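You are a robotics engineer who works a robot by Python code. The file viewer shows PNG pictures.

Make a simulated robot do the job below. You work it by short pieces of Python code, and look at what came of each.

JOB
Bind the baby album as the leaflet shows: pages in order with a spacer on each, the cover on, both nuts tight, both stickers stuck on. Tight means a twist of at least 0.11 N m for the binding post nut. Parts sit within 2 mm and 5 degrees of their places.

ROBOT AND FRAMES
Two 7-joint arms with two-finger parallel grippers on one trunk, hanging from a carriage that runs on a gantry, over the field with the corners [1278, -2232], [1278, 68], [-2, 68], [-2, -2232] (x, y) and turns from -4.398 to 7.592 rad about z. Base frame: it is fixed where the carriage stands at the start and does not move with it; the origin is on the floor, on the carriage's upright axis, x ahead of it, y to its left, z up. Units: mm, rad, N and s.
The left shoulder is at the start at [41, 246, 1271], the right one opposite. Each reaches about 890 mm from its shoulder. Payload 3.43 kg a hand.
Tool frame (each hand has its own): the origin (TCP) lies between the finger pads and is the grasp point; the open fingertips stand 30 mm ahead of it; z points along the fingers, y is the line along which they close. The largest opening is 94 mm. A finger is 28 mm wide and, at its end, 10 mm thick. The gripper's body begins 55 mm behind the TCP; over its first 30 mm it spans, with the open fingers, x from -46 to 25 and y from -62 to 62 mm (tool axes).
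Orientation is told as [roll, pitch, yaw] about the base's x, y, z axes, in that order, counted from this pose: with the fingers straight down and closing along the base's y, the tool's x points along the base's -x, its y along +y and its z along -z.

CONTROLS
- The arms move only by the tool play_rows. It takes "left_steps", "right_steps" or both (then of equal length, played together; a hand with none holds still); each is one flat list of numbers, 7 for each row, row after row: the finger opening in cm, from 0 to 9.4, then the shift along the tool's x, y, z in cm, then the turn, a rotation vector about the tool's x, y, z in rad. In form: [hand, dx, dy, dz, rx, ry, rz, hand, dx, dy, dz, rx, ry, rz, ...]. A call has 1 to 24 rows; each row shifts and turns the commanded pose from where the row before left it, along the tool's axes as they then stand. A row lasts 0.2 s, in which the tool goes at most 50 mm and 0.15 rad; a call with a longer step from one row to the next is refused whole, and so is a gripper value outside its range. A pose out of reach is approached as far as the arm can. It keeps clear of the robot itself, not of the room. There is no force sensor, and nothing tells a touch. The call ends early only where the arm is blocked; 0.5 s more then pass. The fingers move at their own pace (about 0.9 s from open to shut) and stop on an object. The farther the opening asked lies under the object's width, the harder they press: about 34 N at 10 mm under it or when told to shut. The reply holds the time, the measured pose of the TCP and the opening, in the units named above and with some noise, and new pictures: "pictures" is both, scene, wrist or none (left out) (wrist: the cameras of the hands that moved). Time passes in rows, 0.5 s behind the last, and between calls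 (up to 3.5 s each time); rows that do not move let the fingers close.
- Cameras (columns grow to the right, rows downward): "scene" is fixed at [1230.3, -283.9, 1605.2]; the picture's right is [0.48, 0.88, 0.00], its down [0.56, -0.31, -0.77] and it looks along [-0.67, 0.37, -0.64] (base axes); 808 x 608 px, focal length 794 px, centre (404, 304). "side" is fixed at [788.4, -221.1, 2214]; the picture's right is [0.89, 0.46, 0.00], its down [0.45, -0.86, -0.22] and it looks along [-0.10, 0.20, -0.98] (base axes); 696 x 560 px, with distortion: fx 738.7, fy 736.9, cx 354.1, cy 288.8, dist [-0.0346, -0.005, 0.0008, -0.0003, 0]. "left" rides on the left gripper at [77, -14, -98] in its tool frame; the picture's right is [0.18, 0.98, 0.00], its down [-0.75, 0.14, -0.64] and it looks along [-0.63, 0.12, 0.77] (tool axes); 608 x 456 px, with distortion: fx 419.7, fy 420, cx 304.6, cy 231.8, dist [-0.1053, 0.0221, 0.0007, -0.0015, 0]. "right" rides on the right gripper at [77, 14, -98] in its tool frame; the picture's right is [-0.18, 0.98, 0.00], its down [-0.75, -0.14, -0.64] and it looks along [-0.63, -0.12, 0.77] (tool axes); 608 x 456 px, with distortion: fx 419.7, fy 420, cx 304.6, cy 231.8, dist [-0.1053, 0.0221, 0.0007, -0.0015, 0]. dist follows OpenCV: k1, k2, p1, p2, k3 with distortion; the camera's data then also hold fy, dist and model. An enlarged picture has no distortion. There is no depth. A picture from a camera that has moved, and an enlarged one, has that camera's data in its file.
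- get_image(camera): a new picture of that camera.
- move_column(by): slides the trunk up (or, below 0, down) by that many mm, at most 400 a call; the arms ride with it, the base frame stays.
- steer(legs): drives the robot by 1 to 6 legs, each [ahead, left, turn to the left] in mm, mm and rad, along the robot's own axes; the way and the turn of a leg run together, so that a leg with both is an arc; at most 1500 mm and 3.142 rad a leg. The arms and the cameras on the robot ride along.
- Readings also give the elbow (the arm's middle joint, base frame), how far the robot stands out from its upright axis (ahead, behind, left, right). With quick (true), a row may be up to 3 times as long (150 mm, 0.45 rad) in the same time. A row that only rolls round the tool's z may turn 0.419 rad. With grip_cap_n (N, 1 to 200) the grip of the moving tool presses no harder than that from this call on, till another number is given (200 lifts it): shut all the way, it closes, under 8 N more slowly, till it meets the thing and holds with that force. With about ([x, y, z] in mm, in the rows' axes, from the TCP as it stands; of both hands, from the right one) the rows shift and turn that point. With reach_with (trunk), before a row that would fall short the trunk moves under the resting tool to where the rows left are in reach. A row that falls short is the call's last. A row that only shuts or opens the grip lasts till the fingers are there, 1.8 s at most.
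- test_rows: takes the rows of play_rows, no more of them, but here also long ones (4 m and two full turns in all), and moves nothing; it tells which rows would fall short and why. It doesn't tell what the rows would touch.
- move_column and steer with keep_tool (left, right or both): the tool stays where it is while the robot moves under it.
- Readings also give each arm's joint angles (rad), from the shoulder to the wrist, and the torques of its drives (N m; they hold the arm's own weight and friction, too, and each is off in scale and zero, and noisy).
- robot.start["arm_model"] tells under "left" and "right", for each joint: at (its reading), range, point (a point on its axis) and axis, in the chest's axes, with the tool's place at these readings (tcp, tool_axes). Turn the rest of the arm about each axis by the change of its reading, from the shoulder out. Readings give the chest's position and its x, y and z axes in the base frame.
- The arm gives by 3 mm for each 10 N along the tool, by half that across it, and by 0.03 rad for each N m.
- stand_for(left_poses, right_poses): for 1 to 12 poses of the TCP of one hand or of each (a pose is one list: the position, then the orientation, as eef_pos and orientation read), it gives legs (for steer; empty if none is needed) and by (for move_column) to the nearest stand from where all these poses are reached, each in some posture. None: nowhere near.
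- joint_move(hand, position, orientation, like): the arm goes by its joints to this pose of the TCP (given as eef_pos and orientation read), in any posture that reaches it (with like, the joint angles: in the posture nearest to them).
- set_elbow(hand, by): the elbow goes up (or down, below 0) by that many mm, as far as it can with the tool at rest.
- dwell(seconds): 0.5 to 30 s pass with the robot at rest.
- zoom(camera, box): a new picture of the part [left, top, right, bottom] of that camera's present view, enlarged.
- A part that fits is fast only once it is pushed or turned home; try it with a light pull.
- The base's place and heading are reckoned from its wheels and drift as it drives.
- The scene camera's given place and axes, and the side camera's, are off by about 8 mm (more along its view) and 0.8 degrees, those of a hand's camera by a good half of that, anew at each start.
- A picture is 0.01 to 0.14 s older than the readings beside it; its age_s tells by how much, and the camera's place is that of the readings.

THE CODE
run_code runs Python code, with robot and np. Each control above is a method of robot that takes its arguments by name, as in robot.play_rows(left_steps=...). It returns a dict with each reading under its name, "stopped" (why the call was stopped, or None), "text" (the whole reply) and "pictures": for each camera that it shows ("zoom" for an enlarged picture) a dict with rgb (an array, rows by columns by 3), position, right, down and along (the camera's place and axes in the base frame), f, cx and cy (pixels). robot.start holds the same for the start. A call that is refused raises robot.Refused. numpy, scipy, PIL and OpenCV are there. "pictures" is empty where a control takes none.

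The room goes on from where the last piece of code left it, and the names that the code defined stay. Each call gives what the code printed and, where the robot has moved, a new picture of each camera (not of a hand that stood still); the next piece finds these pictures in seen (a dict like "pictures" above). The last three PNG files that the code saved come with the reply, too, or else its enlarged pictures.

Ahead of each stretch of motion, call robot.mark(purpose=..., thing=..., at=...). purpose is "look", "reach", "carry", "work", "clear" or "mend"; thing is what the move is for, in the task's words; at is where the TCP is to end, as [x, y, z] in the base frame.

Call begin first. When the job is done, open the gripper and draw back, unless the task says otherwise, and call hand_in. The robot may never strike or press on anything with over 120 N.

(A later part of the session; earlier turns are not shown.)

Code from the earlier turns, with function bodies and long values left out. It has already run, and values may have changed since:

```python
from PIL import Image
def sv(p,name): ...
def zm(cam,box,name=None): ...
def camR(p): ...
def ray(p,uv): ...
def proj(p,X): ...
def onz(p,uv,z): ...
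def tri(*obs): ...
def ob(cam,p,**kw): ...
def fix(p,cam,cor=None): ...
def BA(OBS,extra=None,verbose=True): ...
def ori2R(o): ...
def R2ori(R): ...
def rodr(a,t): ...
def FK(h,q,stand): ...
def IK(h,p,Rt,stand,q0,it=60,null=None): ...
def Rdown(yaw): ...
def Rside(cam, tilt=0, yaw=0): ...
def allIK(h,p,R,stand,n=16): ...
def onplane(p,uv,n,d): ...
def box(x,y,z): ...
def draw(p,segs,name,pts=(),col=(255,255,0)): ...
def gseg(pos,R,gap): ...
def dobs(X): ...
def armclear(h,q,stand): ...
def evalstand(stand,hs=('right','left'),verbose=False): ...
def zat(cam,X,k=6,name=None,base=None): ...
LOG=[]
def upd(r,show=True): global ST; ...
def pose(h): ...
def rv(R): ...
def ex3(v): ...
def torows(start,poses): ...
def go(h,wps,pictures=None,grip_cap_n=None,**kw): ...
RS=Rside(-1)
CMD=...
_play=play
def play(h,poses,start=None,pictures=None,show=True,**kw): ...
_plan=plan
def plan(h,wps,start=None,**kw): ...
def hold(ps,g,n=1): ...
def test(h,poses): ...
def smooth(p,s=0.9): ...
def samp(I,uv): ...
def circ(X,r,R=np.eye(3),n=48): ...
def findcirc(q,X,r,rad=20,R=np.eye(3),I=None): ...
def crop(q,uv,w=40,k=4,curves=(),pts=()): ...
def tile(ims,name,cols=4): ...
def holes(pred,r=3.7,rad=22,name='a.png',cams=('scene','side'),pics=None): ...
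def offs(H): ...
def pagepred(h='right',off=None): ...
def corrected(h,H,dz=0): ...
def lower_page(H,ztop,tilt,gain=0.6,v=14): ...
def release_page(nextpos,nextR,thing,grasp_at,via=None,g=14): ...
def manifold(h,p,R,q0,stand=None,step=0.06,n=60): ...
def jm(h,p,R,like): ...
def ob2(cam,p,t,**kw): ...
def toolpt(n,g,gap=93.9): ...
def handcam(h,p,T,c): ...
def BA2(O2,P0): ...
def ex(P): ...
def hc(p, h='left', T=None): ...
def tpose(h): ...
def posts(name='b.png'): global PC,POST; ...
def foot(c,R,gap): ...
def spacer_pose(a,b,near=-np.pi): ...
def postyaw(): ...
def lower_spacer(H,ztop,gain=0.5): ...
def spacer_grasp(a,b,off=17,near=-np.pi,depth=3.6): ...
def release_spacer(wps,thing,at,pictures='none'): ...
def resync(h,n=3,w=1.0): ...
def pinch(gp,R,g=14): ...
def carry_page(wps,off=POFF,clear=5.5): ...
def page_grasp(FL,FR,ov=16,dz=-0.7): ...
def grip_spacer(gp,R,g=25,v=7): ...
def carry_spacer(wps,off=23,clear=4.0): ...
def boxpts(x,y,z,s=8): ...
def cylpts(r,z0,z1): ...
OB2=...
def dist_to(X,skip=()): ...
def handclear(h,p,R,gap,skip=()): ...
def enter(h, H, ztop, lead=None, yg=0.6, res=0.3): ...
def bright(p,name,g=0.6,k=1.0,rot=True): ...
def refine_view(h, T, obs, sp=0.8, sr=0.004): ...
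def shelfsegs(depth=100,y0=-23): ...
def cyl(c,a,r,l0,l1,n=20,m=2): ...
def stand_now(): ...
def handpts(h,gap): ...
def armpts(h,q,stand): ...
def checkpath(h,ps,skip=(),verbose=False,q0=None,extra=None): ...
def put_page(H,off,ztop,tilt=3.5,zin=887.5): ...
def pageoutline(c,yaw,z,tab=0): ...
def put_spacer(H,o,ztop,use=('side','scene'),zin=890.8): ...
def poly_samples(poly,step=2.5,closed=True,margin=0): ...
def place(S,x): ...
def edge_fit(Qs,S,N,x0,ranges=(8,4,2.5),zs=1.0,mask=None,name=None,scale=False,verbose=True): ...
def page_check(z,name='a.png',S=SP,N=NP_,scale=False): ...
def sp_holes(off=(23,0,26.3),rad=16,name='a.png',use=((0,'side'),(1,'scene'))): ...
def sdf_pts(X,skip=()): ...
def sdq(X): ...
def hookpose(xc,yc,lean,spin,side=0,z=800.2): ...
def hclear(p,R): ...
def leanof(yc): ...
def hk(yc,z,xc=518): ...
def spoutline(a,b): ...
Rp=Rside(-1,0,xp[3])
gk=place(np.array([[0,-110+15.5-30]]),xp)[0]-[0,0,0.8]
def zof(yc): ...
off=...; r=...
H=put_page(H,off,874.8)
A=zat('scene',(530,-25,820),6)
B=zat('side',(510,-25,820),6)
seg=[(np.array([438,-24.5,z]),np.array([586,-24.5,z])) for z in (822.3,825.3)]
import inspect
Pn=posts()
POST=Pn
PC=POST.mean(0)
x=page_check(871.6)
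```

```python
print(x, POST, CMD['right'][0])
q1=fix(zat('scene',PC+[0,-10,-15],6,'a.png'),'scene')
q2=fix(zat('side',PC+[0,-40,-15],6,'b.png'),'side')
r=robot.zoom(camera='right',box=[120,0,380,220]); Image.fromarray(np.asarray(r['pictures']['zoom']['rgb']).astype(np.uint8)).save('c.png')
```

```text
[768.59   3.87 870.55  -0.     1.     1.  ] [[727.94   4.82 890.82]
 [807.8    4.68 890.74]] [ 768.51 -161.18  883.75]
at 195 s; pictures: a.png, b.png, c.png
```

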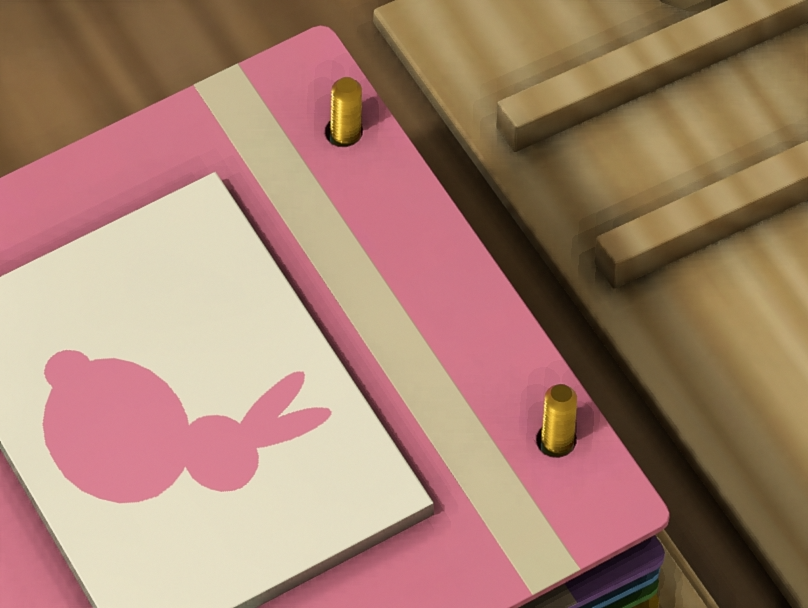

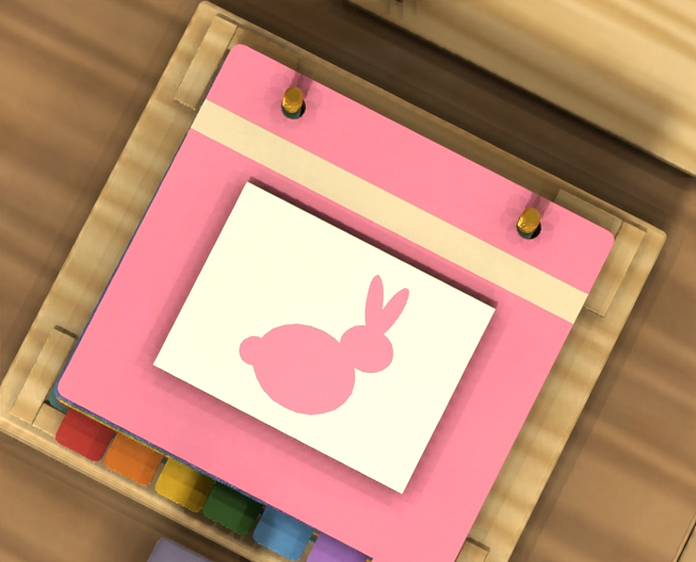

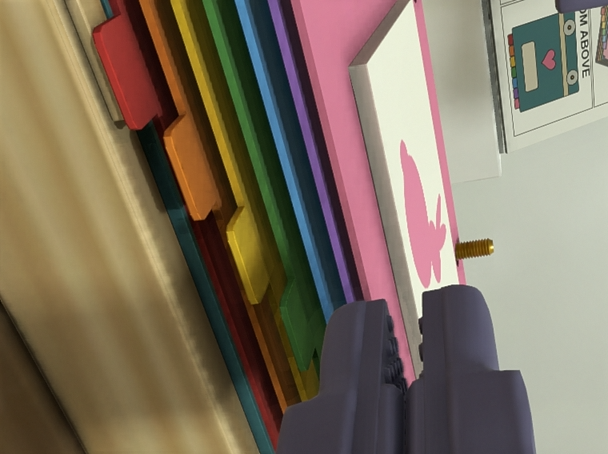

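```python
for a,b,n in [((343,133),(293,108),'hole L'),((556,441),(529,227),'hole R'),((238.5,64),(205.5,100),'strip L back'),((194,86),(191.5,127.5),'strip L front'),((580,570),(585,294),'strip R back'),((533,593),(571,323),'strip R front'),((216,172),(249,183),'photo BL'),((433,502),(494,310),'photo BR')]:
    print(n,tri((q1,a),(q2,b)))
q3=fix(zat('scene',[833,-30,860],6,'a.png'),'scene')
im=Image.open('a.png');print(im.size)
```

```text
hole L (array([728.85,   3.55, 878.1 ]), [0.1, 0.1])
hole R (array([808.67,   3.57, 878.11]), [0.1, 0.1])
strip L back (array([704.1 ,  -6.29, 877.86]), [0.2, 0.2])
strip L front (array([704.  , -15.87, 876.72]), [0.1, 0.1])
strip R back (array([832.81,  -6.37, 876.33]), [0.3, 0.3])
strip R front (array([832.89, -16.22, 876.43]), [0.3, 0.3])
photo BL (array([727.5 , -23.63, 881.18]), [0.0, 0.0])
photo BR (array([810.47, -23.93, 880.54]), [0.2, 0.2])
(808, 608)
at 195 s; pictures: a.png
```

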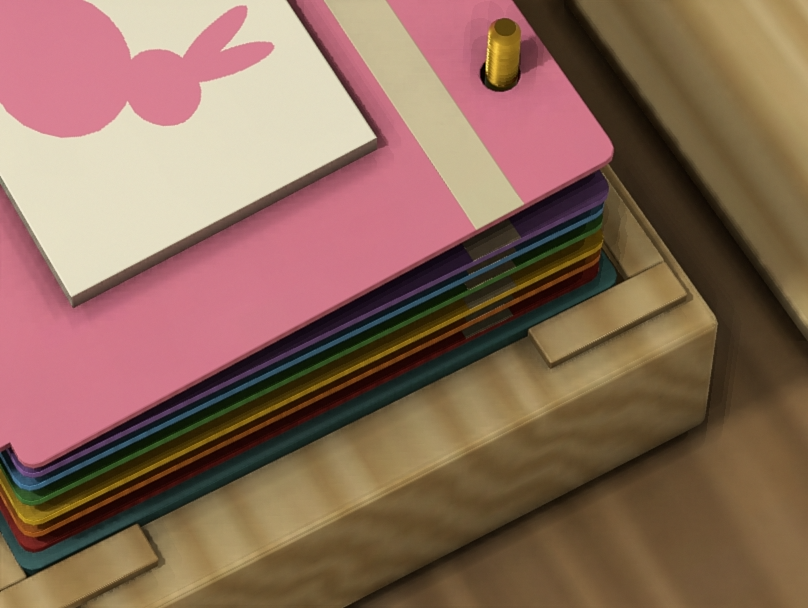

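```python
RJ=Rdown(-np.pi)
t=np.array([768.8,-6,908.])
robot.mark(purpose='mend',thing='pink page',at=[767,-4,906])
ps=plan('left',[(t+[0,12,22],RJ,0),(t+[0,0,4],RJ,0,16)],v=34,blend=15)
ps+=[(t+[0,0,0.8],RJ,0),(t+[0,0,-0.8],RJ,0),(t+[-0.3,0.4,-1.4],RJ,0),(t+[-0.8,1.0,-1.8],RJ,0),(t+[-1.3,1.6,-2.1],RJ,0),(t+[-1.8,2.3,-2.3],RJ,0)]
print(test('left',ps)); checkpath('left',ps)
play('left',ps,pictures='none')
q1=fix(zat('scene',PC+[10,-10,-15],6,'a.png'),'scene')
q2=fix(zat('side',PC+[0,-40,-15],6,'b.png'),'side')
```

```text
every row is in reach
margin 0.24 q end [ 1.09  1.02 -1.64  1.93 -1.18 -0.4  -0.73] {'tips': (38.7, 'jig', 12), 'fingers': (70.7, 'jig', 12), 'body': (110.1, 'wallR11', 0), 'flange': (118.0, 'wallR13', 0), 'camera': (157.1, 'jig', 12), 'bracket': (177.7, 'jig', 12), 'j6': (133.2, 'wallR13', 0), 'j5': (195.9, 'wallR13', 0), 'fore': (172.0, 'wallR13', 12), 'elbow': (172.0, 'wall', 0)}
left t 198.0 rows 13 pos [766.1  -3.3 907. ] err [-0.9  0.4  1.3] rot err deg [-0.23 -0.11 -0.03] gap 0.0 q [1.119, 1.033, -1.681, 1.946, -1.171, -0.391, -0.723] elbow [624.5, 224.6, 1280.2] chest [403.6, -298.7, 1372.4]
at 198 s; pictures: scene, left, side, a.png, b.png
```

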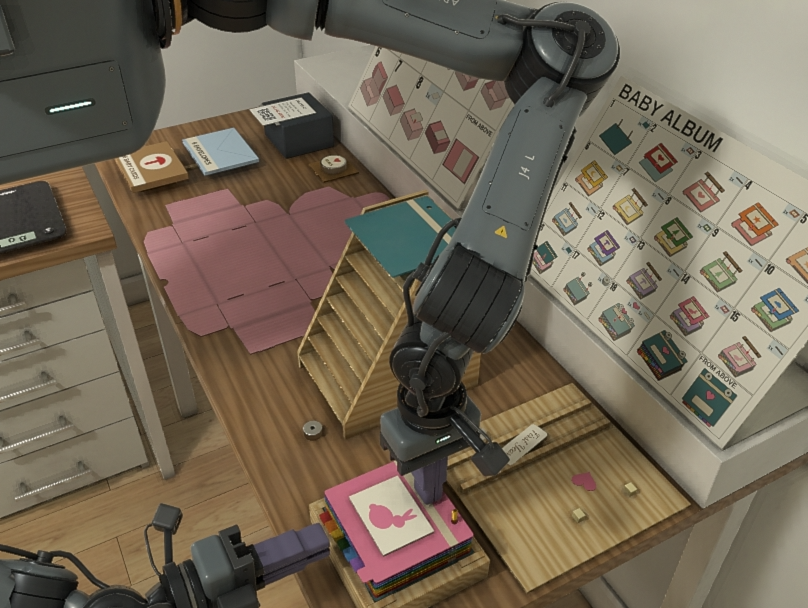

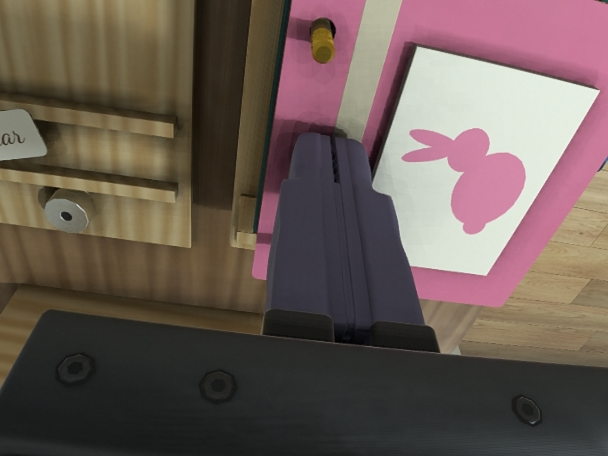

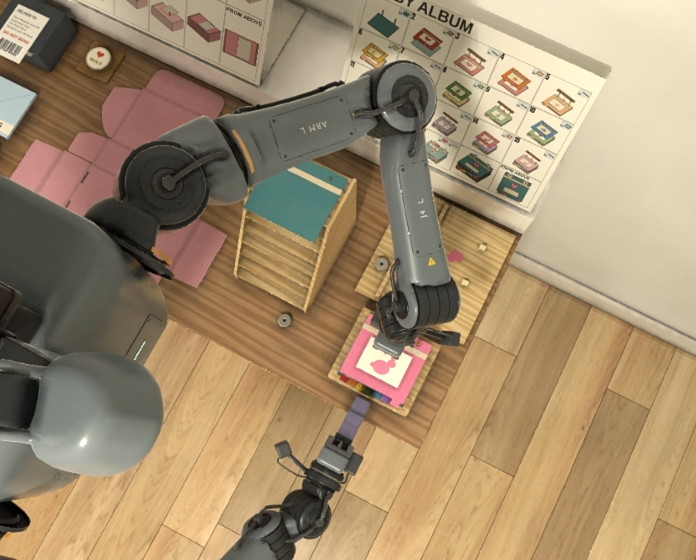

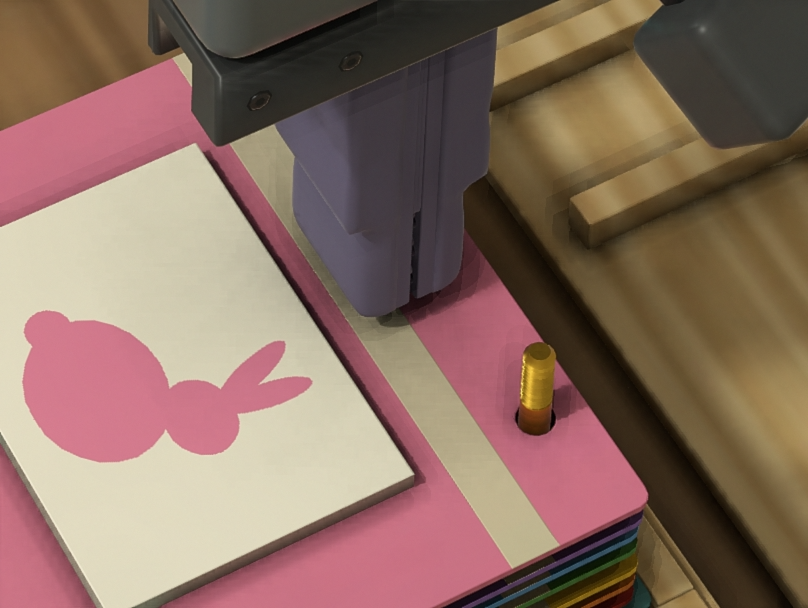

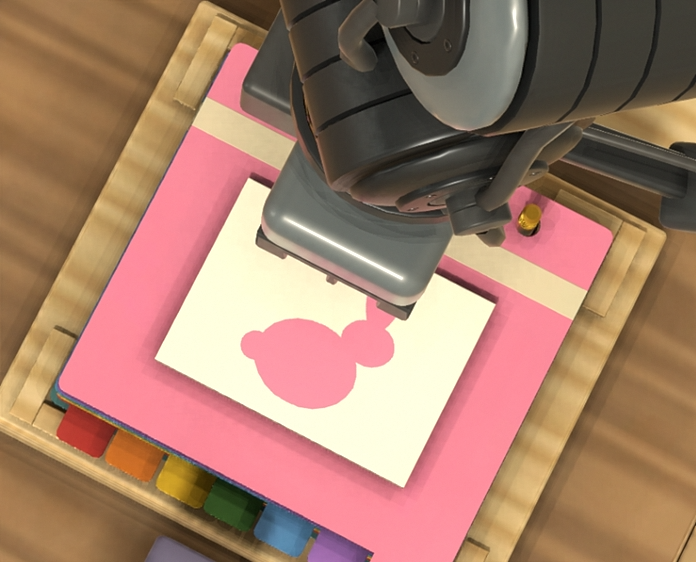

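```python
print(tri((q1,(196,143)),(q2,(250,179))), tri((q1,(414,474)),(q2,(495,301))), tri((q1,(535,419)),(q2,(528.5,225))))
robot.mark(purpose='clear',thing='pink page',at=[735,70,950])
p,R=CMD['left']
ps=plan('left',[(p+[0,0,30],R,8),(np.array([735,75,955.]),R,24)],v=36,blend=15)
play('left',ps,pictures='none')
Pn=posts(); POST=Pn; PC=POST.mean(0)
x=page_check(871.6)
print(x[:3],np.degrees(x[3]))
```

```text
(array([726.97, -21.67, 876.16]), [0.0, 0.0]) (array([809.44, -20.9 , 874.08]), [0.3, 0.3]) (array([808.37,   5.19, 871.48]), [0.0, 0.0])
left t 199.9 rows 6 pos [734.2  75.7 957.8] err [-0.8  0.7  2.8] rot err deg [-0.   -0.06 -0.26] gap 27.1 q [1.159, 1.325, -1.627, 2.087, -1.213, -0.307, -0.859] elbow [548.7, 270.1, 1327.4] chest [403.6, -298.7, 1372.5]
  post [727.69   5.96 890.93] [0.0, 0.0] moved [-0.25  1.13  0.11]
  post [807.43   5.95 890.58] [0.1, 0.1] moved [-0.38  1.27 -0.15]
  fit [768.18   5.57 871.18] yaw -0.16 scale [1.0, 1.0] n [114, 148] med res 0.25
  holes off [ 0.62 -0.38] centre off [ 0.49 -0.38] yaw off -0.15
[768.18   5.57 871.18] -0.1592102526919632
at 200 s; pictures: scene, left, side, b.png, a.png
```

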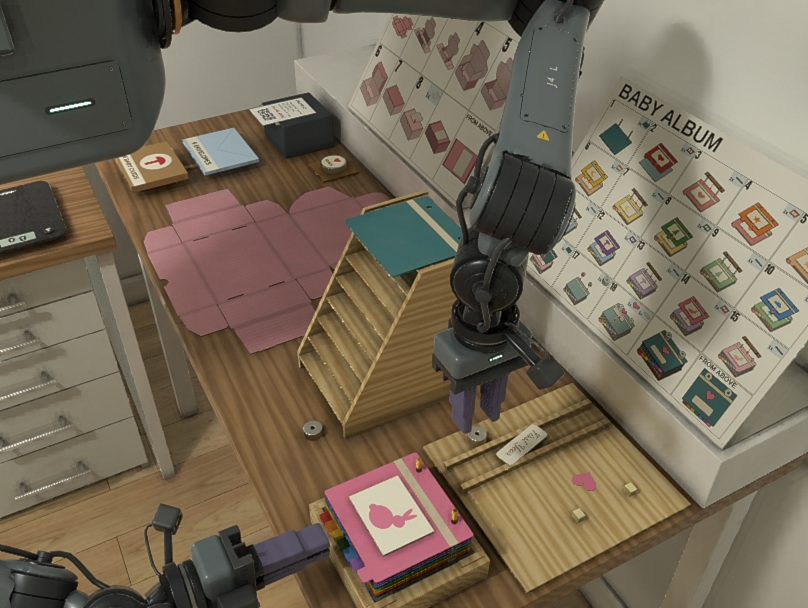

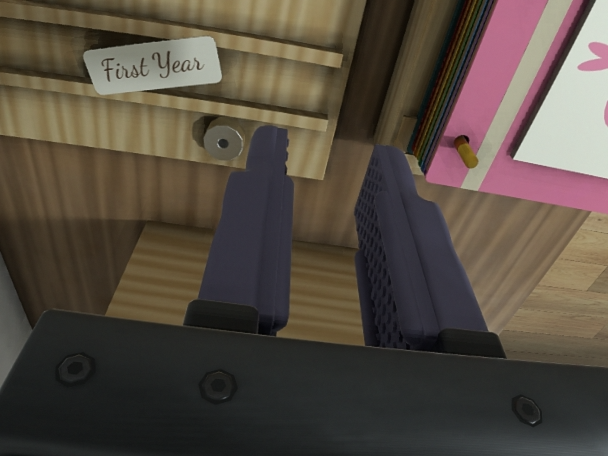

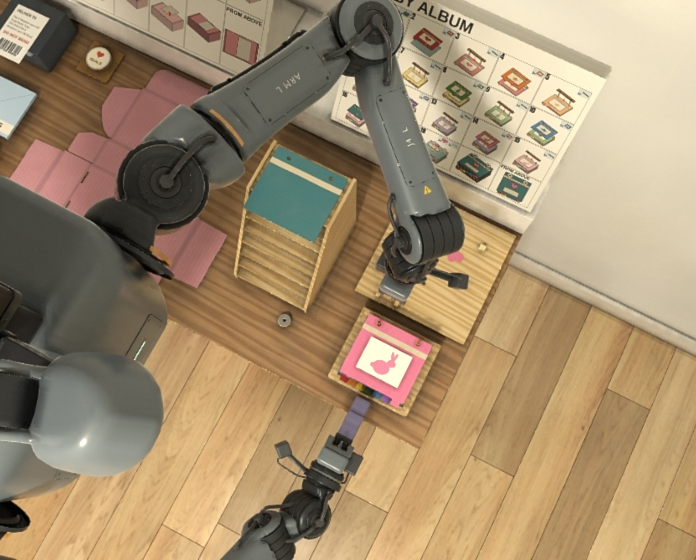

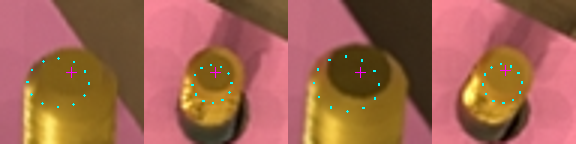

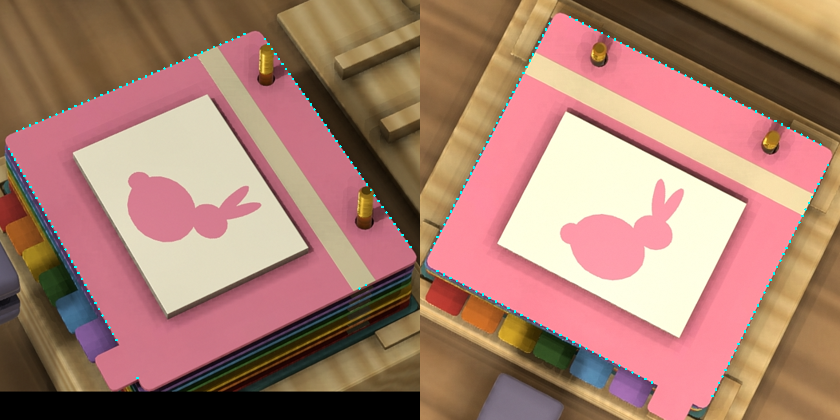

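```python
q1=fix(zat('scene',[510,-20,815],6,'a.png'),'scene')
q2=fix(zat('side',[510,-20,815],6,'b.png'),'side')
A=np.array([464.5,0.5,803.3]);B=np.array([543.2,-9.6,803.3]);u=(B-A)/np.linalg.norm(B-A);v=np.array([-u[1],u[0],0]);c=(A+B)/2
cs=[c+60*i*u+9*j*v for i,j in ((-1,-1),(1,-1),(1,1),(-1,1))]
segs=[(cs[i],cs[(i+1)%4]) for i in range(4)]+[(np.array([438.5,-26.7,825.3]),np.array([585.5,-26.7,825.3]))]
draw(q1,segs,'a.png',[A,B]);draw(q2,segs,'b.png',[A,B])
for k,v_ in OB2.items():
    if 'shelf' in k or 'cover' in k or 'nut' in k or 'fill' in k or k in('jig','table'): print(k,np.round(v_[0],1),np.round(v_[1],1))
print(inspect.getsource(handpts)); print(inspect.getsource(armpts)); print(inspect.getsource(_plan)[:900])
```

```text
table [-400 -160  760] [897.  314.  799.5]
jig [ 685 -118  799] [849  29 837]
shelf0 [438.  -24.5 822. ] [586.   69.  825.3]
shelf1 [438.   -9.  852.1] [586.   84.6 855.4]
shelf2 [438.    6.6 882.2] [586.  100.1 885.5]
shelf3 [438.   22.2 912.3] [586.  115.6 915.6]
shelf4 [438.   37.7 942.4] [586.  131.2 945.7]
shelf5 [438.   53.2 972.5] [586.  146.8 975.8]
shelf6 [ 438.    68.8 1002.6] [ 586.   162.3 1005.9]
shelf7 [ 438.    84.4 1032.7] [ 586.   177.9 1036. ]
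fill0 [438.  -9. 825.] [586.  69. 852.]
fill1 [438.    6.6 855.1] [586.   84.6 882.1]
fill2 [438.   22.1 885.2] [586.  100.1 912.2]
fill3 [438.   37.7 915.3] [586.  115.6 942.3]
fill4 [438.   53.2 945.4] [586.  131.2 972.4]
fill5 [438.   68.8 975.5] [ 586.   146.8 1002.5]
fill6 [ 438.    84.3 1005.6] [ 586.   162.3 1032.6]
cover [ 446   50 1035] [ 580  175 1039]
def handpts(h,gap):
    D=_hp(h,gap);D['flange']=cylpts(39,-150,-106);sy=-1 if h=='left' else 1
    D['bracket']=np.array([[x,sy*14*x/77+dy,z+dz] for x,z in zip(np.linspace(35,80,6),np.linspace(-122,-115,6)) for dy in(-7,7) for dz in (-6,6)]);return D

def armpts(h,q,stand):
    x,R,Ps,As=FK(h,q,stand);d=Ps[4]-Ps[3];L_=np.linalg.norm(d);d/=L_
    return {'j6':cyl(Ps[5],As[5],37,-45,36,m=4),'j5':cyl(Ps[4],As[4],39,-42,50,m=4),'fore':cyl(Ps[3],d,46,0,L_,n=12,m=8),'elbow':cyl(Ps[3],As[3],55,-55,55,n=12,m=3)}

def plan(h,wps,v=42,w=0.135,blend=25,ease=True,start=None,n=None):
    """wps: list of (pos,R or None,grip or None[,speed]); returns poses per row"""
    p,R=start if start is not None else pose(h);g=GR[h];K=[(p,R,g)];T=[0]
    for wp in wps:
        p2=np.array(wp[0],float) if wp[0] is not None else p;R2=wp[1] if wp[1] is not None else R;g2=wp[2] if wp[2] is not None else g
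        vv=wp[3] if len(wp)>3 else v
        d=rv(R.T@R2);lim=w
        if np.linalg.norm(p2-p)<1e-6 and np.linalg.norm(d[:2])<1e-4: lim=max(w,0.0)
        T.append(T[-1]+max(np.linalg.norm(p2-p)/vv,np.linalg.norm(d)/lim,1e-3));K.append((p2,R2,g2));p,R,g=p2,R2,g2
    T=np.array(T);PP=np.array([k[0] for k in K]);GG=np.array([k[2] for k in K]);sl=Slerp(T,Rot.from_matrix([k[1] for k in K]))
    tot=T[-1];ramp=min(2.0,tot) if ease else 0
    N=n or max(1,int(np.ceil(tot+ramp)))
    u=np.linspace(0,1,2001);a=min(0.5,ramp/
at 200 s; pictures: a.png, b.png
```

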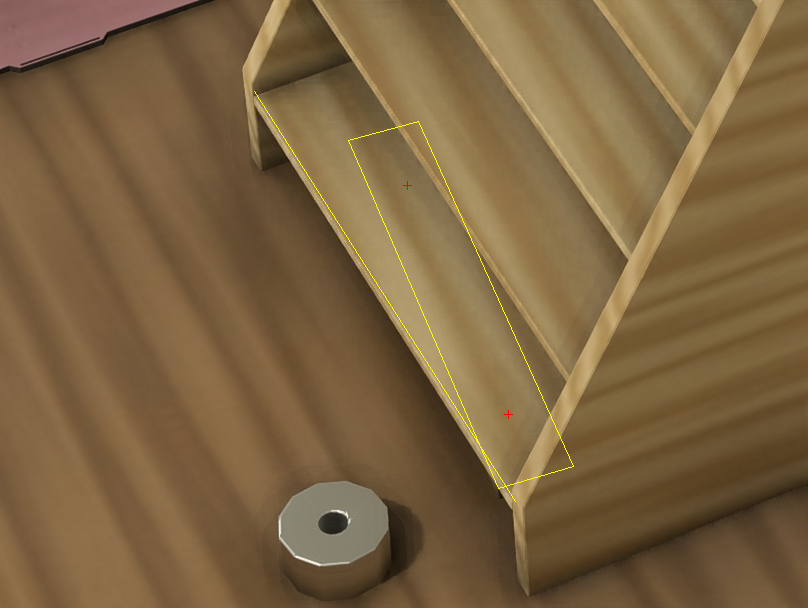

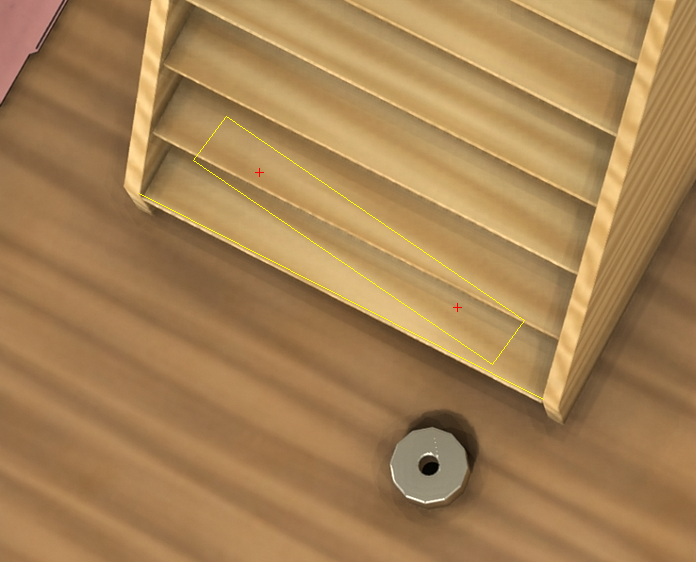

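```python
OB2['nut2']=([547,-74,799],[575,-46,812.5]); OB2['album']=([700,-120,836],[836,18,880]); 
for k in range(8):
    lo,hi=OB2['shelf%d'%k]; lo=list(lo); lo[1]=-26.8+15.55*k; OB2['shelf%d'%k]=(lo,hi)
GH=83
def HK(tip,yaw,tilt=10):
    R=Rside(-1,np.radians(tilt),np.radians(yaw));return np.array(tip,float)-R@[0,-(GH/2+10),30],R
Rin=Rside(-1,np.radians(10),np.radians(-7));TIN=np.array([505.,13,803.1])
tp=TIN-Rin[:,2]*52
p3,R3=HK(tp,-7);print(tp,p3)
ps=plan('right',[(np.array([700,-178,886.]),Rside(-1,np.radians(5),np.radians(-2)),40),(p3-R3[:,2]*75+[25,0,2],R3,GH),(p3,R3,GH,26)],v=44,blend=30)
ps=[(a,b,(GH if g>60 else g)) for a,b,g in ps]
print(len(ps),[round(g) for a,b,g in ps]);print(test('right',ps))
fills=['fill%d'%k for k in range(7)]
q=checkpath('right',ps,skip=fills)
seq=[HK(TIN,-7),HK(TIN+[0,0,-2.3],-7),HK(TIN+[-2,-13,-2.3],2),HK(TIN+[-3,-26,-2.3],12),HK(TIN+[-25,-58,-2.3],12)]
for p,R in seq:
    print(p,handclear('right',p,R,GH,fills)); q=checkpath('right',[(p,R,GH)],skip=fills,q0=q)
ps_in=ps
```

```text
[498.76 -37.83 812.13] [496.25 -58.28 868.06]
11 [10, 27, 44, 53, 83, 83, 83, 83, 83, 83, 83]
every row is in reach
margin 0.43 q end [ 0.39  0.1  -2.1   1.44  0.56  0.    2.04] {'tips': (7.6, 'shelf0', 10), 'fingers': (13.3, 'table', 10), 'body': (30.8, 'table', 10), 'flange': (49.3, 'table', 10), 'camera': (84.4, 'table', 10), 'bracket': (88.4, 'table', 10), 'j6': (81.3, 'table', 10), 'j5': (146.9, 'table', 10), 'fore': (182.5, 'table', 10), 'elbow': (400.0, 'table', 10)}
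[502.49  -7.45 859.03] {'tips': (3.5, 'shelf0'), 'fingers': (2.2, 'shelf0'), 'body': (21.8, 'table'), 'flange': (39.5, 'table'), 'camera': (70.8, 'wallL0'), 'bracket': (79.0, 'table')}
margin 0.36 q end [ 0.35 -0.04 -2.06  1.25  0.52  0.03  2.09] {'tips': (3.5, 'shelf0', 0), 'fingers': (2.2, 'shelf0', 0), 'body': (21.8, 'table', 0), 'flange': (39.5, 'table', 0), 'camera': (70.8, 'wallL0', 0), 'bracket': (79.0, 'table', 0), 'j6': (45.0, 'table', 0), 'j5': (99.6, 'table', 0), 'fore': (139.5, 'table', 0), 'elbow': (362.5, 'table', 0)}
[502.49  -7.45 856.73] {'tips': (1.3, 'table'), 'fingers': (1.9, 'table'), 'body': (19.5, 'table'), 'flange': (37.2, 'table'), 'camera': (69.9, 'wallL0'), 'bracket': (76.7, 'table')}
margin 0.36 q end [ 0.35 -0.05 -2.06  1.24  0.52  0.03  2.09] {'tips': (1.3, 'table', 0), 'fingers': (1.9, 'table', 0), 'body': (19.5, 'table', 0), 'flange': (37.2, 'table', 0), 'camera': (69.9, 'wallL0', 0), 'bracket': (76.7, 'table', 0), 'j6': (42.8, 'table', 0), 'j5': (98.8, 'table', 0), 'fore': (138.4, 'table', 0), 'elbow': (361.7, 'table', 0)}
[503.72 -20.59 856.73] {'tips': (1.3, 'table'), 'fingers': (1.9, 'table'), 'body': (19.5, 'table'), 'flange': (37.2, 'table'), 'camera': (73.1, 'table'), 'bracket': (76.7, 'table')}
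margin 0.39 q end [ 0.46 -0.01 -2.09  1.29  0.4   0.11  2.14] {'tips': (1.3, 'table', 0), 'fingers': (1.9, 'table', 0), 'body': (19.5, 'table', 0), 'flange': (37.2, 'table', 0), 'camera': (73.1, 'table', 0), 'bracket': (76.7, 'table', 0), 'j6': (50.9, 'table', 0), 'j5': (113.8, 'table', 0), 'fore': (153.3, 'table', 0), 'elbow': (377.3, 'album', 0)}
[506.28 -33.15 856.73] {'tips': (1.3, 'table'), 'fingers': (1.9, 'table'), 'body': (17.2, 'nut2'), 'flange': (37.2, 'table'), 'camera': (73.1, 'table'), 'bracket': (76.7, 'table')}
margin 0.39 q end [ 0.56 -0.01 -2.12  1.3   0.28  0.22  2.2 ] {'tips': (1.3, 'table', 0), 'fingers': (1.9, 'table', 0), 'body': (17.2, 'nut2', 0), 'flange': (37.2, 'table', 0), 'camera': (73.1, 'table', 0), 'bracket': (76.7, 'table', 0), 'j6': (57.8, 'table', 0), 'j5': (123.8, 'table', 0), 'fore': (164.3, 'table', 0), 'elbow': (381.3, 'album', 0)}
[484.28 -65.15 856.73] {'tips': (1.3, 'table'), 'fingers': (1.9, 'table'), 'body': (19.5, 'table'), 'flange': (39.7, 'table'), 'camera': (74.5, 'table'), 'bracket': (80.5, 'table')}
margin 0.41 q end [ 0.56  0.07 -2.16  1.4   0.32  0.19  2.15] {'tips': (1.3, 'table', 0), 'fingers': (1.9, 'table', 0), 'body': (19.5, 'table', 0), 'flange': (39.7, 'table', 0), 'camera': (74.5, 'table', 0), 'bracket': (80.5, 'table', 0), 'j6': (83.1, 'table', 0), 'j5': (150.2, 'table', 0), 'fore': (187.1, 'table', 0), 'elbow': (402.7, 'album', 0)}
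at 200 s; pictures: scene, side
```

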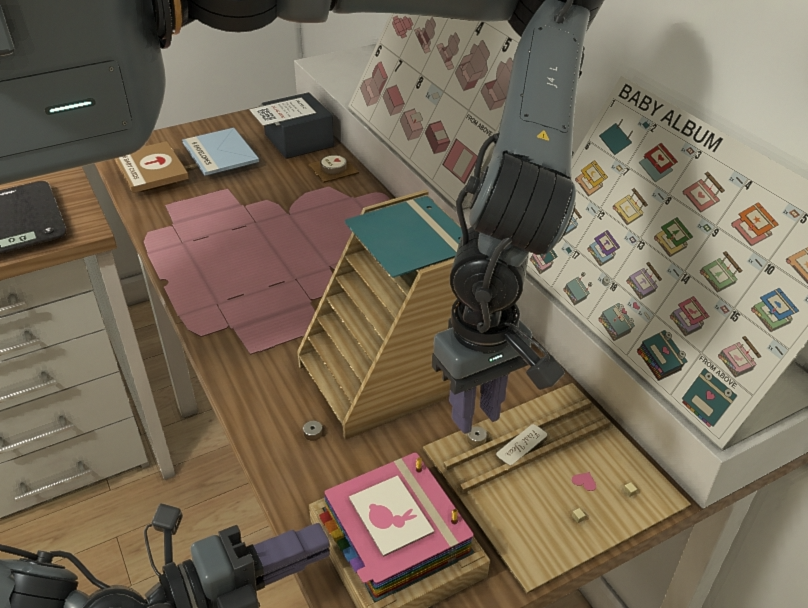

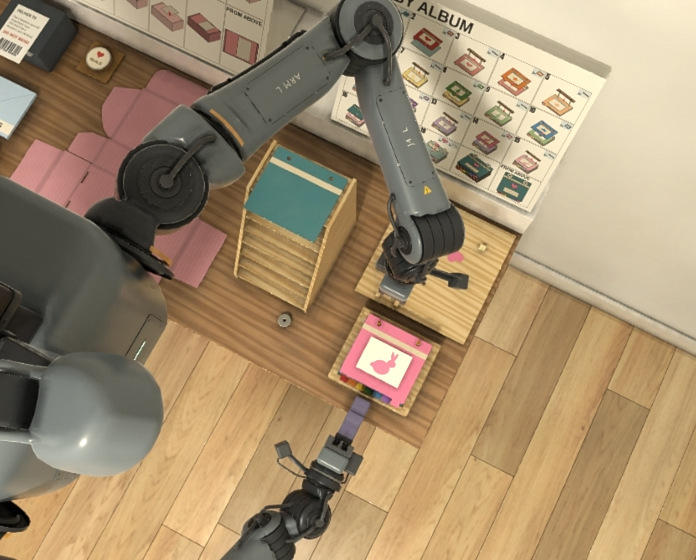

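```python
robot.mark(purpose='reach',thing='spacer',at=[502,-7,857])
play('right',ps_in,pictures='none')
def fingersegs(h,p,R,gap):
    s=[]
    for sg in (1,-1):
        s+=[(p+R@a,p+R@b) for a,b in box((-14,14),(sg*gap/2,sg*(gap/2+10)),(-2,30))]
    return s
p,R=tpose('right');g=ST['right_finger_gap'];print(p,g)
q1=fix(zat('scene',[510,-30,830],6),'scene');draw(q1,fingersegs('right',p,R,g),'a.png')
r=robot.get_image(camera='right');qh=hc(r['pictures']['right'],'right',(p,R))
draw(qh,fingersegs('right',p,R,g)+segs+[(np.array([438.5,-26.7,822.3]),np.array([585.5,-26.7,822.3]))],'b.png',[A,B])
qz=hc(zm('right',[60,40,300,220],'c.png'),'right',(p,R))
draw(qz,segs[:4],'c.png',[A,B])
```

```text
right t 202.5 rows 11 pos [497.  -59.4 865.1] err [ 0.75 -1.12 -2.96] rot err deg [-0.11 -0.33  0.12] gap 83.0 q [0.384, 0.096, -2.096, 1.421, 0.562, 0.017, 2.04] elbow [554.7, -549.7, 1053.2] chest [405.0, -298.1, 1375.2]
[496.62 -58.84 866.58] 83.0
at 203 s; pictures: scene, right, left, side, a.png, b.png, c.png
```

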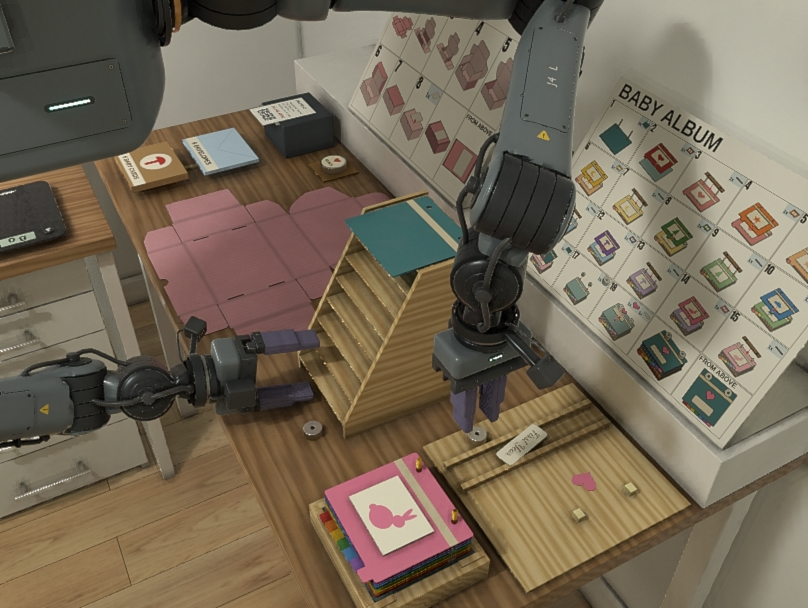

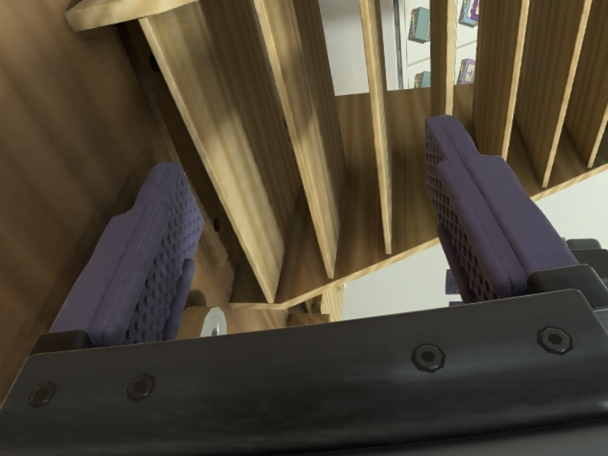

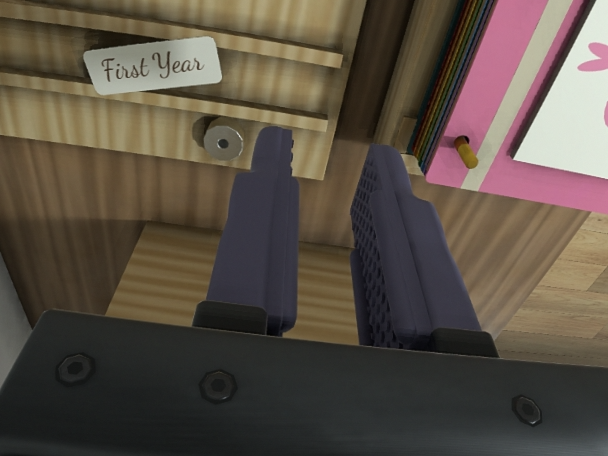

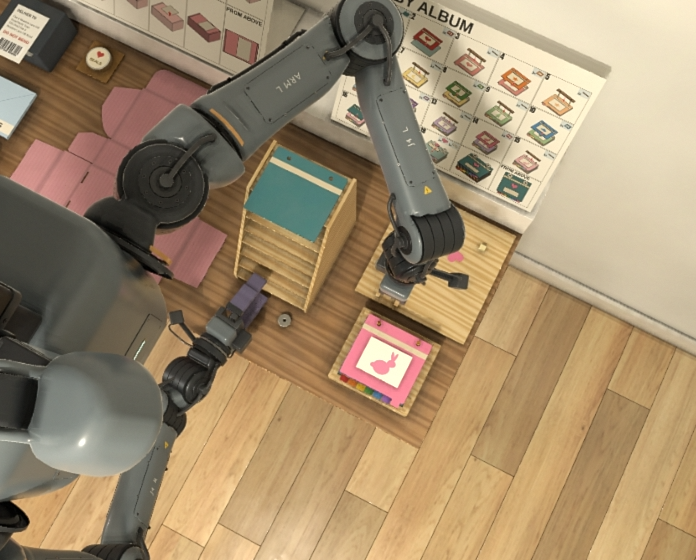

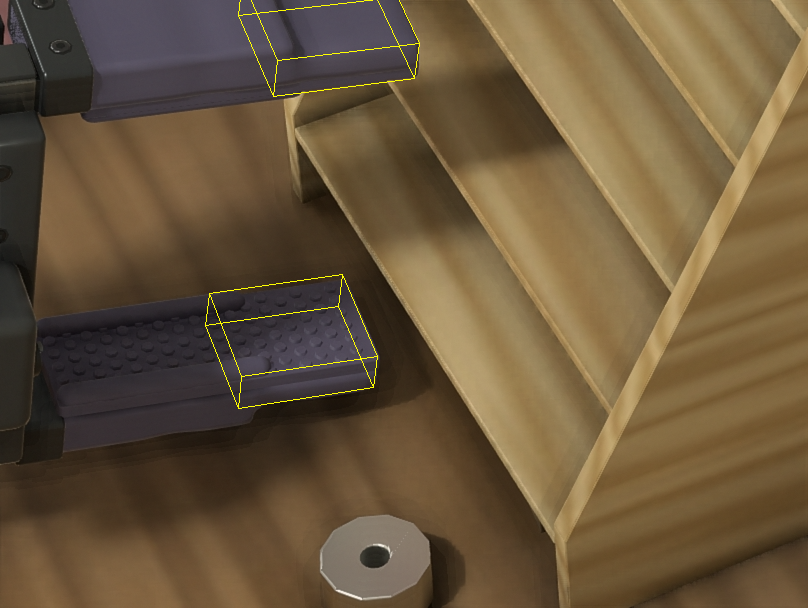

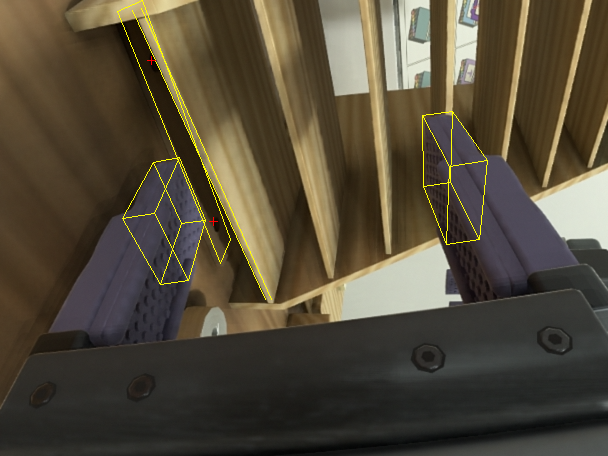

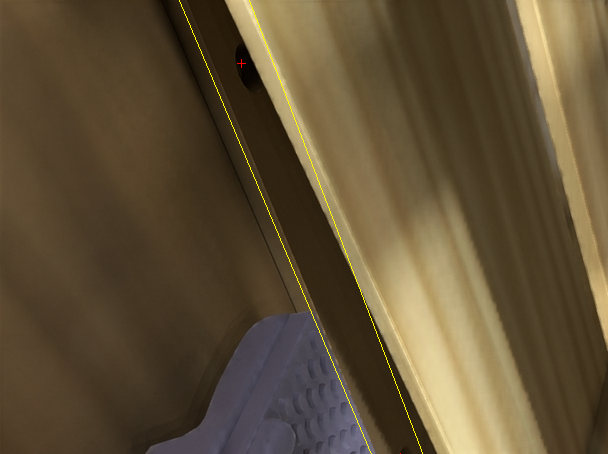

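```python
r=robot.get_image(camera='right');print(r['text'][:1500]); print(list(r.keys()))
```

```text
taken
['stopped', 'text', 'taken', 'pictures']
at 203 s; pictures: none, as the robot has not moved
```

```python
pp=[]
for i in range(6):
    r=robot.get_image(camera='right')['pictures']['right'];pp.append(np.r_[r['position'],r['along']])
pp=np.array(pp);print(np.round(pp,3))
p,R=pose('right');print(p+R@[77,14,-98], CMD['right'][0]+CMD['right'][1]@[77,14,-98])
print(FK('right',np.array(ST['right_joint angles']),stand_now())[0])
for L in LOG[-8:]:
    print(L['time'],L['right_eef_pos'],L['left_eef_pos'],L['chest position'])
```

```text
[[ 409.9  -142.1   896.7     0.71    0.66   -0.25]
 [ 409.9  -142.1   896.7     0.71    0.66   -0.25]
 [ 409.9  -142.1   896.7     0.71    0.66   -0.25]
 [ 409.9  -142.1   896.7     0.71    0.66   -0.25]
 [ 409.9  -142.1   896.7     0.71    0.66   -0.25]
 [ 409.9  -142.1   896.7     0.71    0.66   -0.25]]
[ 409.11 -143.52  895.56] [ 408.36 -142.27  898.86]
[497.76 -58.12 865.99]
187.7 [527.5, -49.8, 886.7] [744.5, 103.2, 951.4] [403.4, -299.3, 1373.0]
190.8 [766.9, -120.2, 897.2] [744.5, 103.1, 951.4] [403.3, -299.3, 1373.5]
192.0 [766.4, -120.4, 887.3] [744.5, 103.2, 951.4] [403.4, -299.3, 1373.5]
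192.8 [768.5, -120.0, 883.1] [744.6, 103.1, 951.4] [403.3, -299.5, 1373.5]
195.1 [767.5, -160.4, 882.7] [744.4, 103.3, 951.4] [403.3, -298.4, 1374.6]
198.0 [767.5, -160.6, 882.5] [766.1, -3.3, 907.0] [403.6, -298.7, 1372.4]
199.9 [767.6, -160.8, 882.4] [734.2, 75.7, 957.8] [403.6, -298.7, 1372.5]
202.5 [497.0, -59.4, 865.1] [734.3, 75.6, 957.7] [405.0, -298.1, 1375.2]
at 203 s; pictures: none, as the robot has not moved
```

```python
robot.mark(purpose='reach',thing='spacer',at=[502,-9,858])
pa,Ra=HK(TIN-Rin[:,2]*2+[0,0,1.0],-7)
ps=plan('right',[(pa,Ra,GH)],v=13)
play('right',ps,pictures='none')
def hookview():
    p,R=pose('right');print('FK',FK('right',np.array(ST['right_joint angles']),stand_now())[0],'tip',p+R@[0,-(GH/2+10),30])
    qz=hc(zm('right',[20,0,300,260]),'right',(p,R));draw(qz,segs[:4]+[(np.array([438.5,-26.7,822.3]),np.array([585.5,-26.7,822.3]))],'c.png',[A,B]);bright('c.png') if False else None
    q1=fix(zat('scene',[510,-30,820],6),'scene');draw(q1,fingersegs('right',p,R,GH),'a.png')
hookview()
```

```text
right t 204.1 rows 6 pos [500.8 -13.6 859.2] err [-1.45 -4.2  -1.17] rot err deg [-0.07  0.01  0.12] gap 82.6 q [0.351, -0.031, -2.061, 1.265, 0.524, 0.03, 2.079] elbow [547.3, -505.8, 1049.0] chest [403.2, -300.1, 1374.7]
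FK [500.5  -13.45 860.67] tip [503.26   6.78 803.25]
at 204 s; pictures: scene, right, side, c.png, a.png
```

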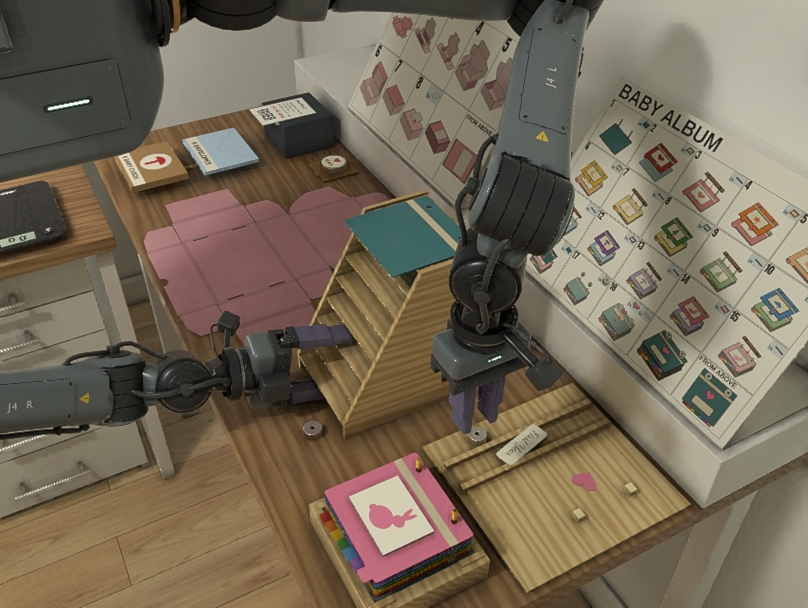

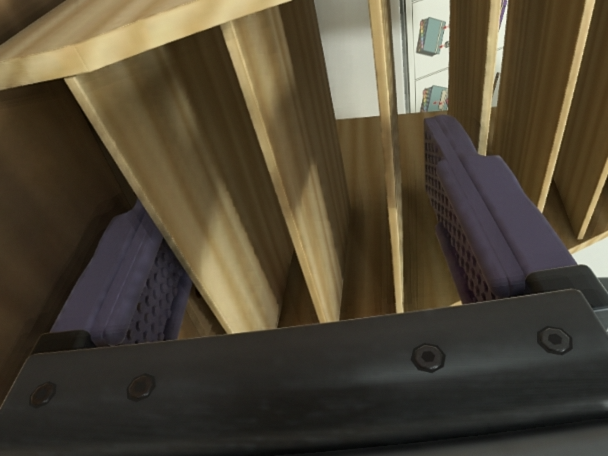

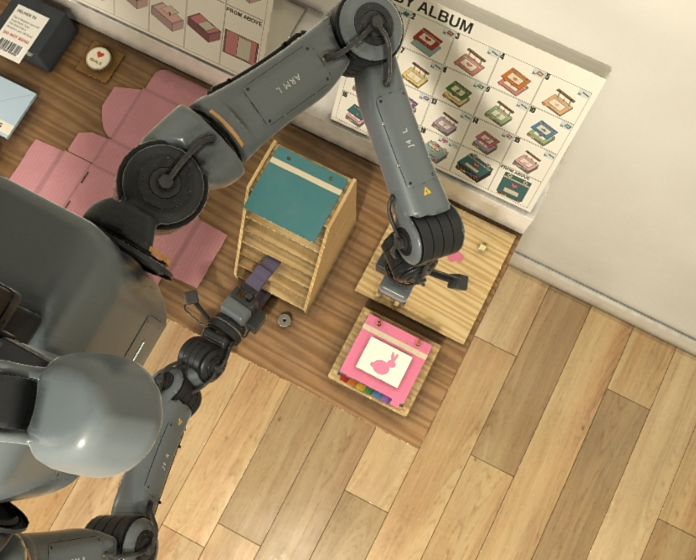

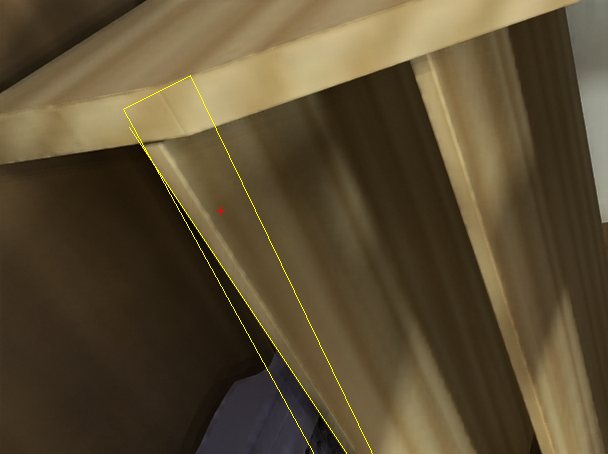

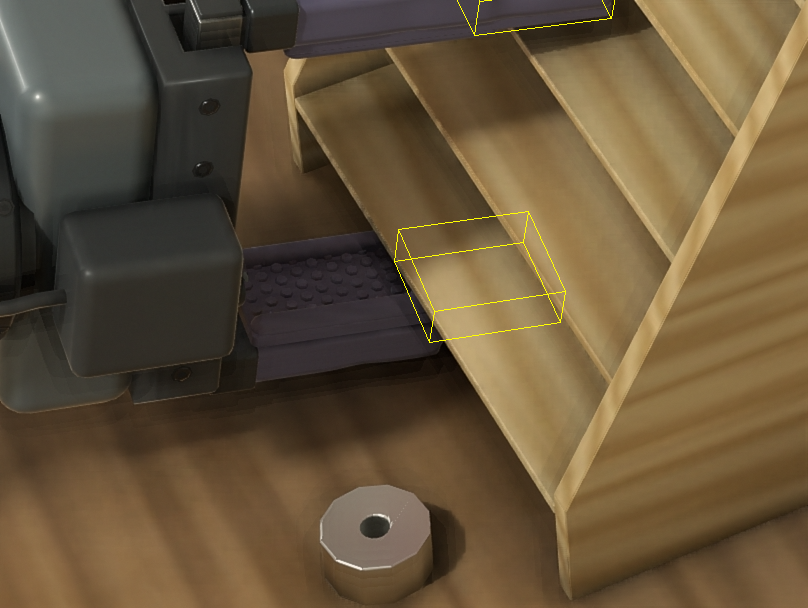

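```python
print(list(ST.keys()))
kt=[k for k in ST if 'torq' in k];print(kt)
for L in LOG[-12:]:
    print(L['time'],L['right_eef_pos'],L['right_joint angles'],L[[k for k in kt if 'right' in k][0]])
def jac(h,q):
    x,R,Ps,As=FK(h,np.array(q),stand_now());return np.array([np.r_[np.cross(As[i],x-Ps[i])/1000,As[i]] for i in range(7)])
print(np.round(jac('right',ST['right_joint angles']),2))
print(ST['left_eef_pos'])
z1=zm('right',[90,170,250,290]);im=np.float32(z1['rgb']);Image.fromarray(np.uint8(np.clip((im/255)**0.55*1.5,0,1)*255)).save('a.png')
z2=zat('scene',[510,-35,810],6);im=np.float32(z2['rgb'])[200:480,220:560];Image.fromarray(np.uint8(np.clip((im/255)**0.6*1.3,0,1)*255)).resize((850,700),Image.BICUBIC).save('b.png')
```

```text
['stopped', 'text', 'time', 'left_eef_pos', 'left_orientation', 'left_finger_gap', 'left_joint angles', 'left_joint torques', 'left_elbow', 'right_eef_pos', 'right_orientation', 'right_finger_gap', 'right_joint angles', 'right_joint torques', 'right_elbow', "right joints allow a turn about the tool's z of", 'trunk travel left (down, up)', 'robot x, y, heading', 'stands out', 'chest position', 'chest axes', 'pictures']
['left_joint torques', 'right_joint torques']
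181.5 [533.8, -91.3, 884.7] [0.581, 0.154, -2.121, 1.403, 0.431, 0.4, 2.194] [8.27, -3.49, 3.78, 10.04, 1.71, 1.04, 0.22]
182.8 [533.9, -91.3, 884.8] [0.581, 0.154, -2.121, 1.403, 0.431, 0.398, 2.194] [8.4, -3.45, 3.59, 9.69, 1.68, 1.07, 0.24]
185.9 [533.9, -91.5, 884.7] [0.581, 0.154, -2.121, 1.403, 0.431, 0.4, 2.194] [7.98, -3.7, 3.57, 9.29, 1.78, 1.02, 0.19]
187.7 [527.5, -49.8, 886.7] [0.539, 0.058, -2.08, 1.314, 0.394, 0.384, 2.192] [7.31, -4.51, 3.38, 8.56, 1.44, 0.84, 0.25]
190.8 [766.9, -120.2, 897.2] [0.735, 0.169, -1.899, 1.121, 0.389, 0.59, 2.47] [13.46, -3.13, 4.56, 6.42, 2.39, 0.94, 0.19]
192.0 [766.4, -120.4, 887.3] [0.712, 0.15, -1.89, 1.068, 0.389, 0.621, 2.466] [12.98, -3.26, 4.79, 6.07, 2.09, 0.95, 0.23]
192.8 [768.5, -120.0, 883.1] [0.738, 0.155, -1.904, 1.093, 0.353, 0.574, 2.463] [12.85, -2.27, 4.18, 3.65, 1.43, 0.08, 0.23]
195.1 [767.5, -160.4, 882.7] [0.766, 0.262, -1.943, 1.19, 0.38, 0.576, 2.463] [13.59, -1.04, 4.68, 5.92, 2.17, 0.73, 0.17]
198.0 [767.5, -160.6, 882.5] [0.77, 0.265, -1.943, 1.201, 0.379, 0.571, 2.463] [13.67, -1.51, 4.69, 5.66, 2.22, 0.89, 0.25]
199.9 [767.6, -160.8, 882.4] [0.77, 0.265, -1.943, 1.201, 0.379, 0.571, 2.463] [13.54, -1.64, 4.78, 6.1, 2.18, 0.84, 0.22]
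202.5 [497.0, -59.4, 865.1] [0.384, 0.096, -2.096, 1.421, 0.562, 0.017, 2.04] [5.31, -4.99, 2.3, 11.1, 1.41, 1.03, 0.27]
204.1 [500.8, -13.6, 859.2] [0.351, -0.031, -2.061, 1.265, 0.524, 0.03, 2.079] [5.3, -6.81, 2.92, 9.0, 0.66, 0.09, 0.24]
[[ 0.51 -0.    0.06 -0.   -1.    0.  ]
 [ 0.18 -0.5  -0.5  -0.94  0.   -0.34]
 [ 0.49  0.12  0.18  0.34  0.03 -0.94]
 [-0.25  0.14  0.43  0.83  0.47  0.32]
 [ 0.24 -0.01  0.13  0.46 -0.24 -0.85]
 [-0.09  0.04  0.16  0.88 -0.02  0.48]
 [ 0.   -0.    0.    0.12  0.98 -0.17]]
[734.6, 74.5, 957.6]
at 204 s; pictures: a.png, b.png
```

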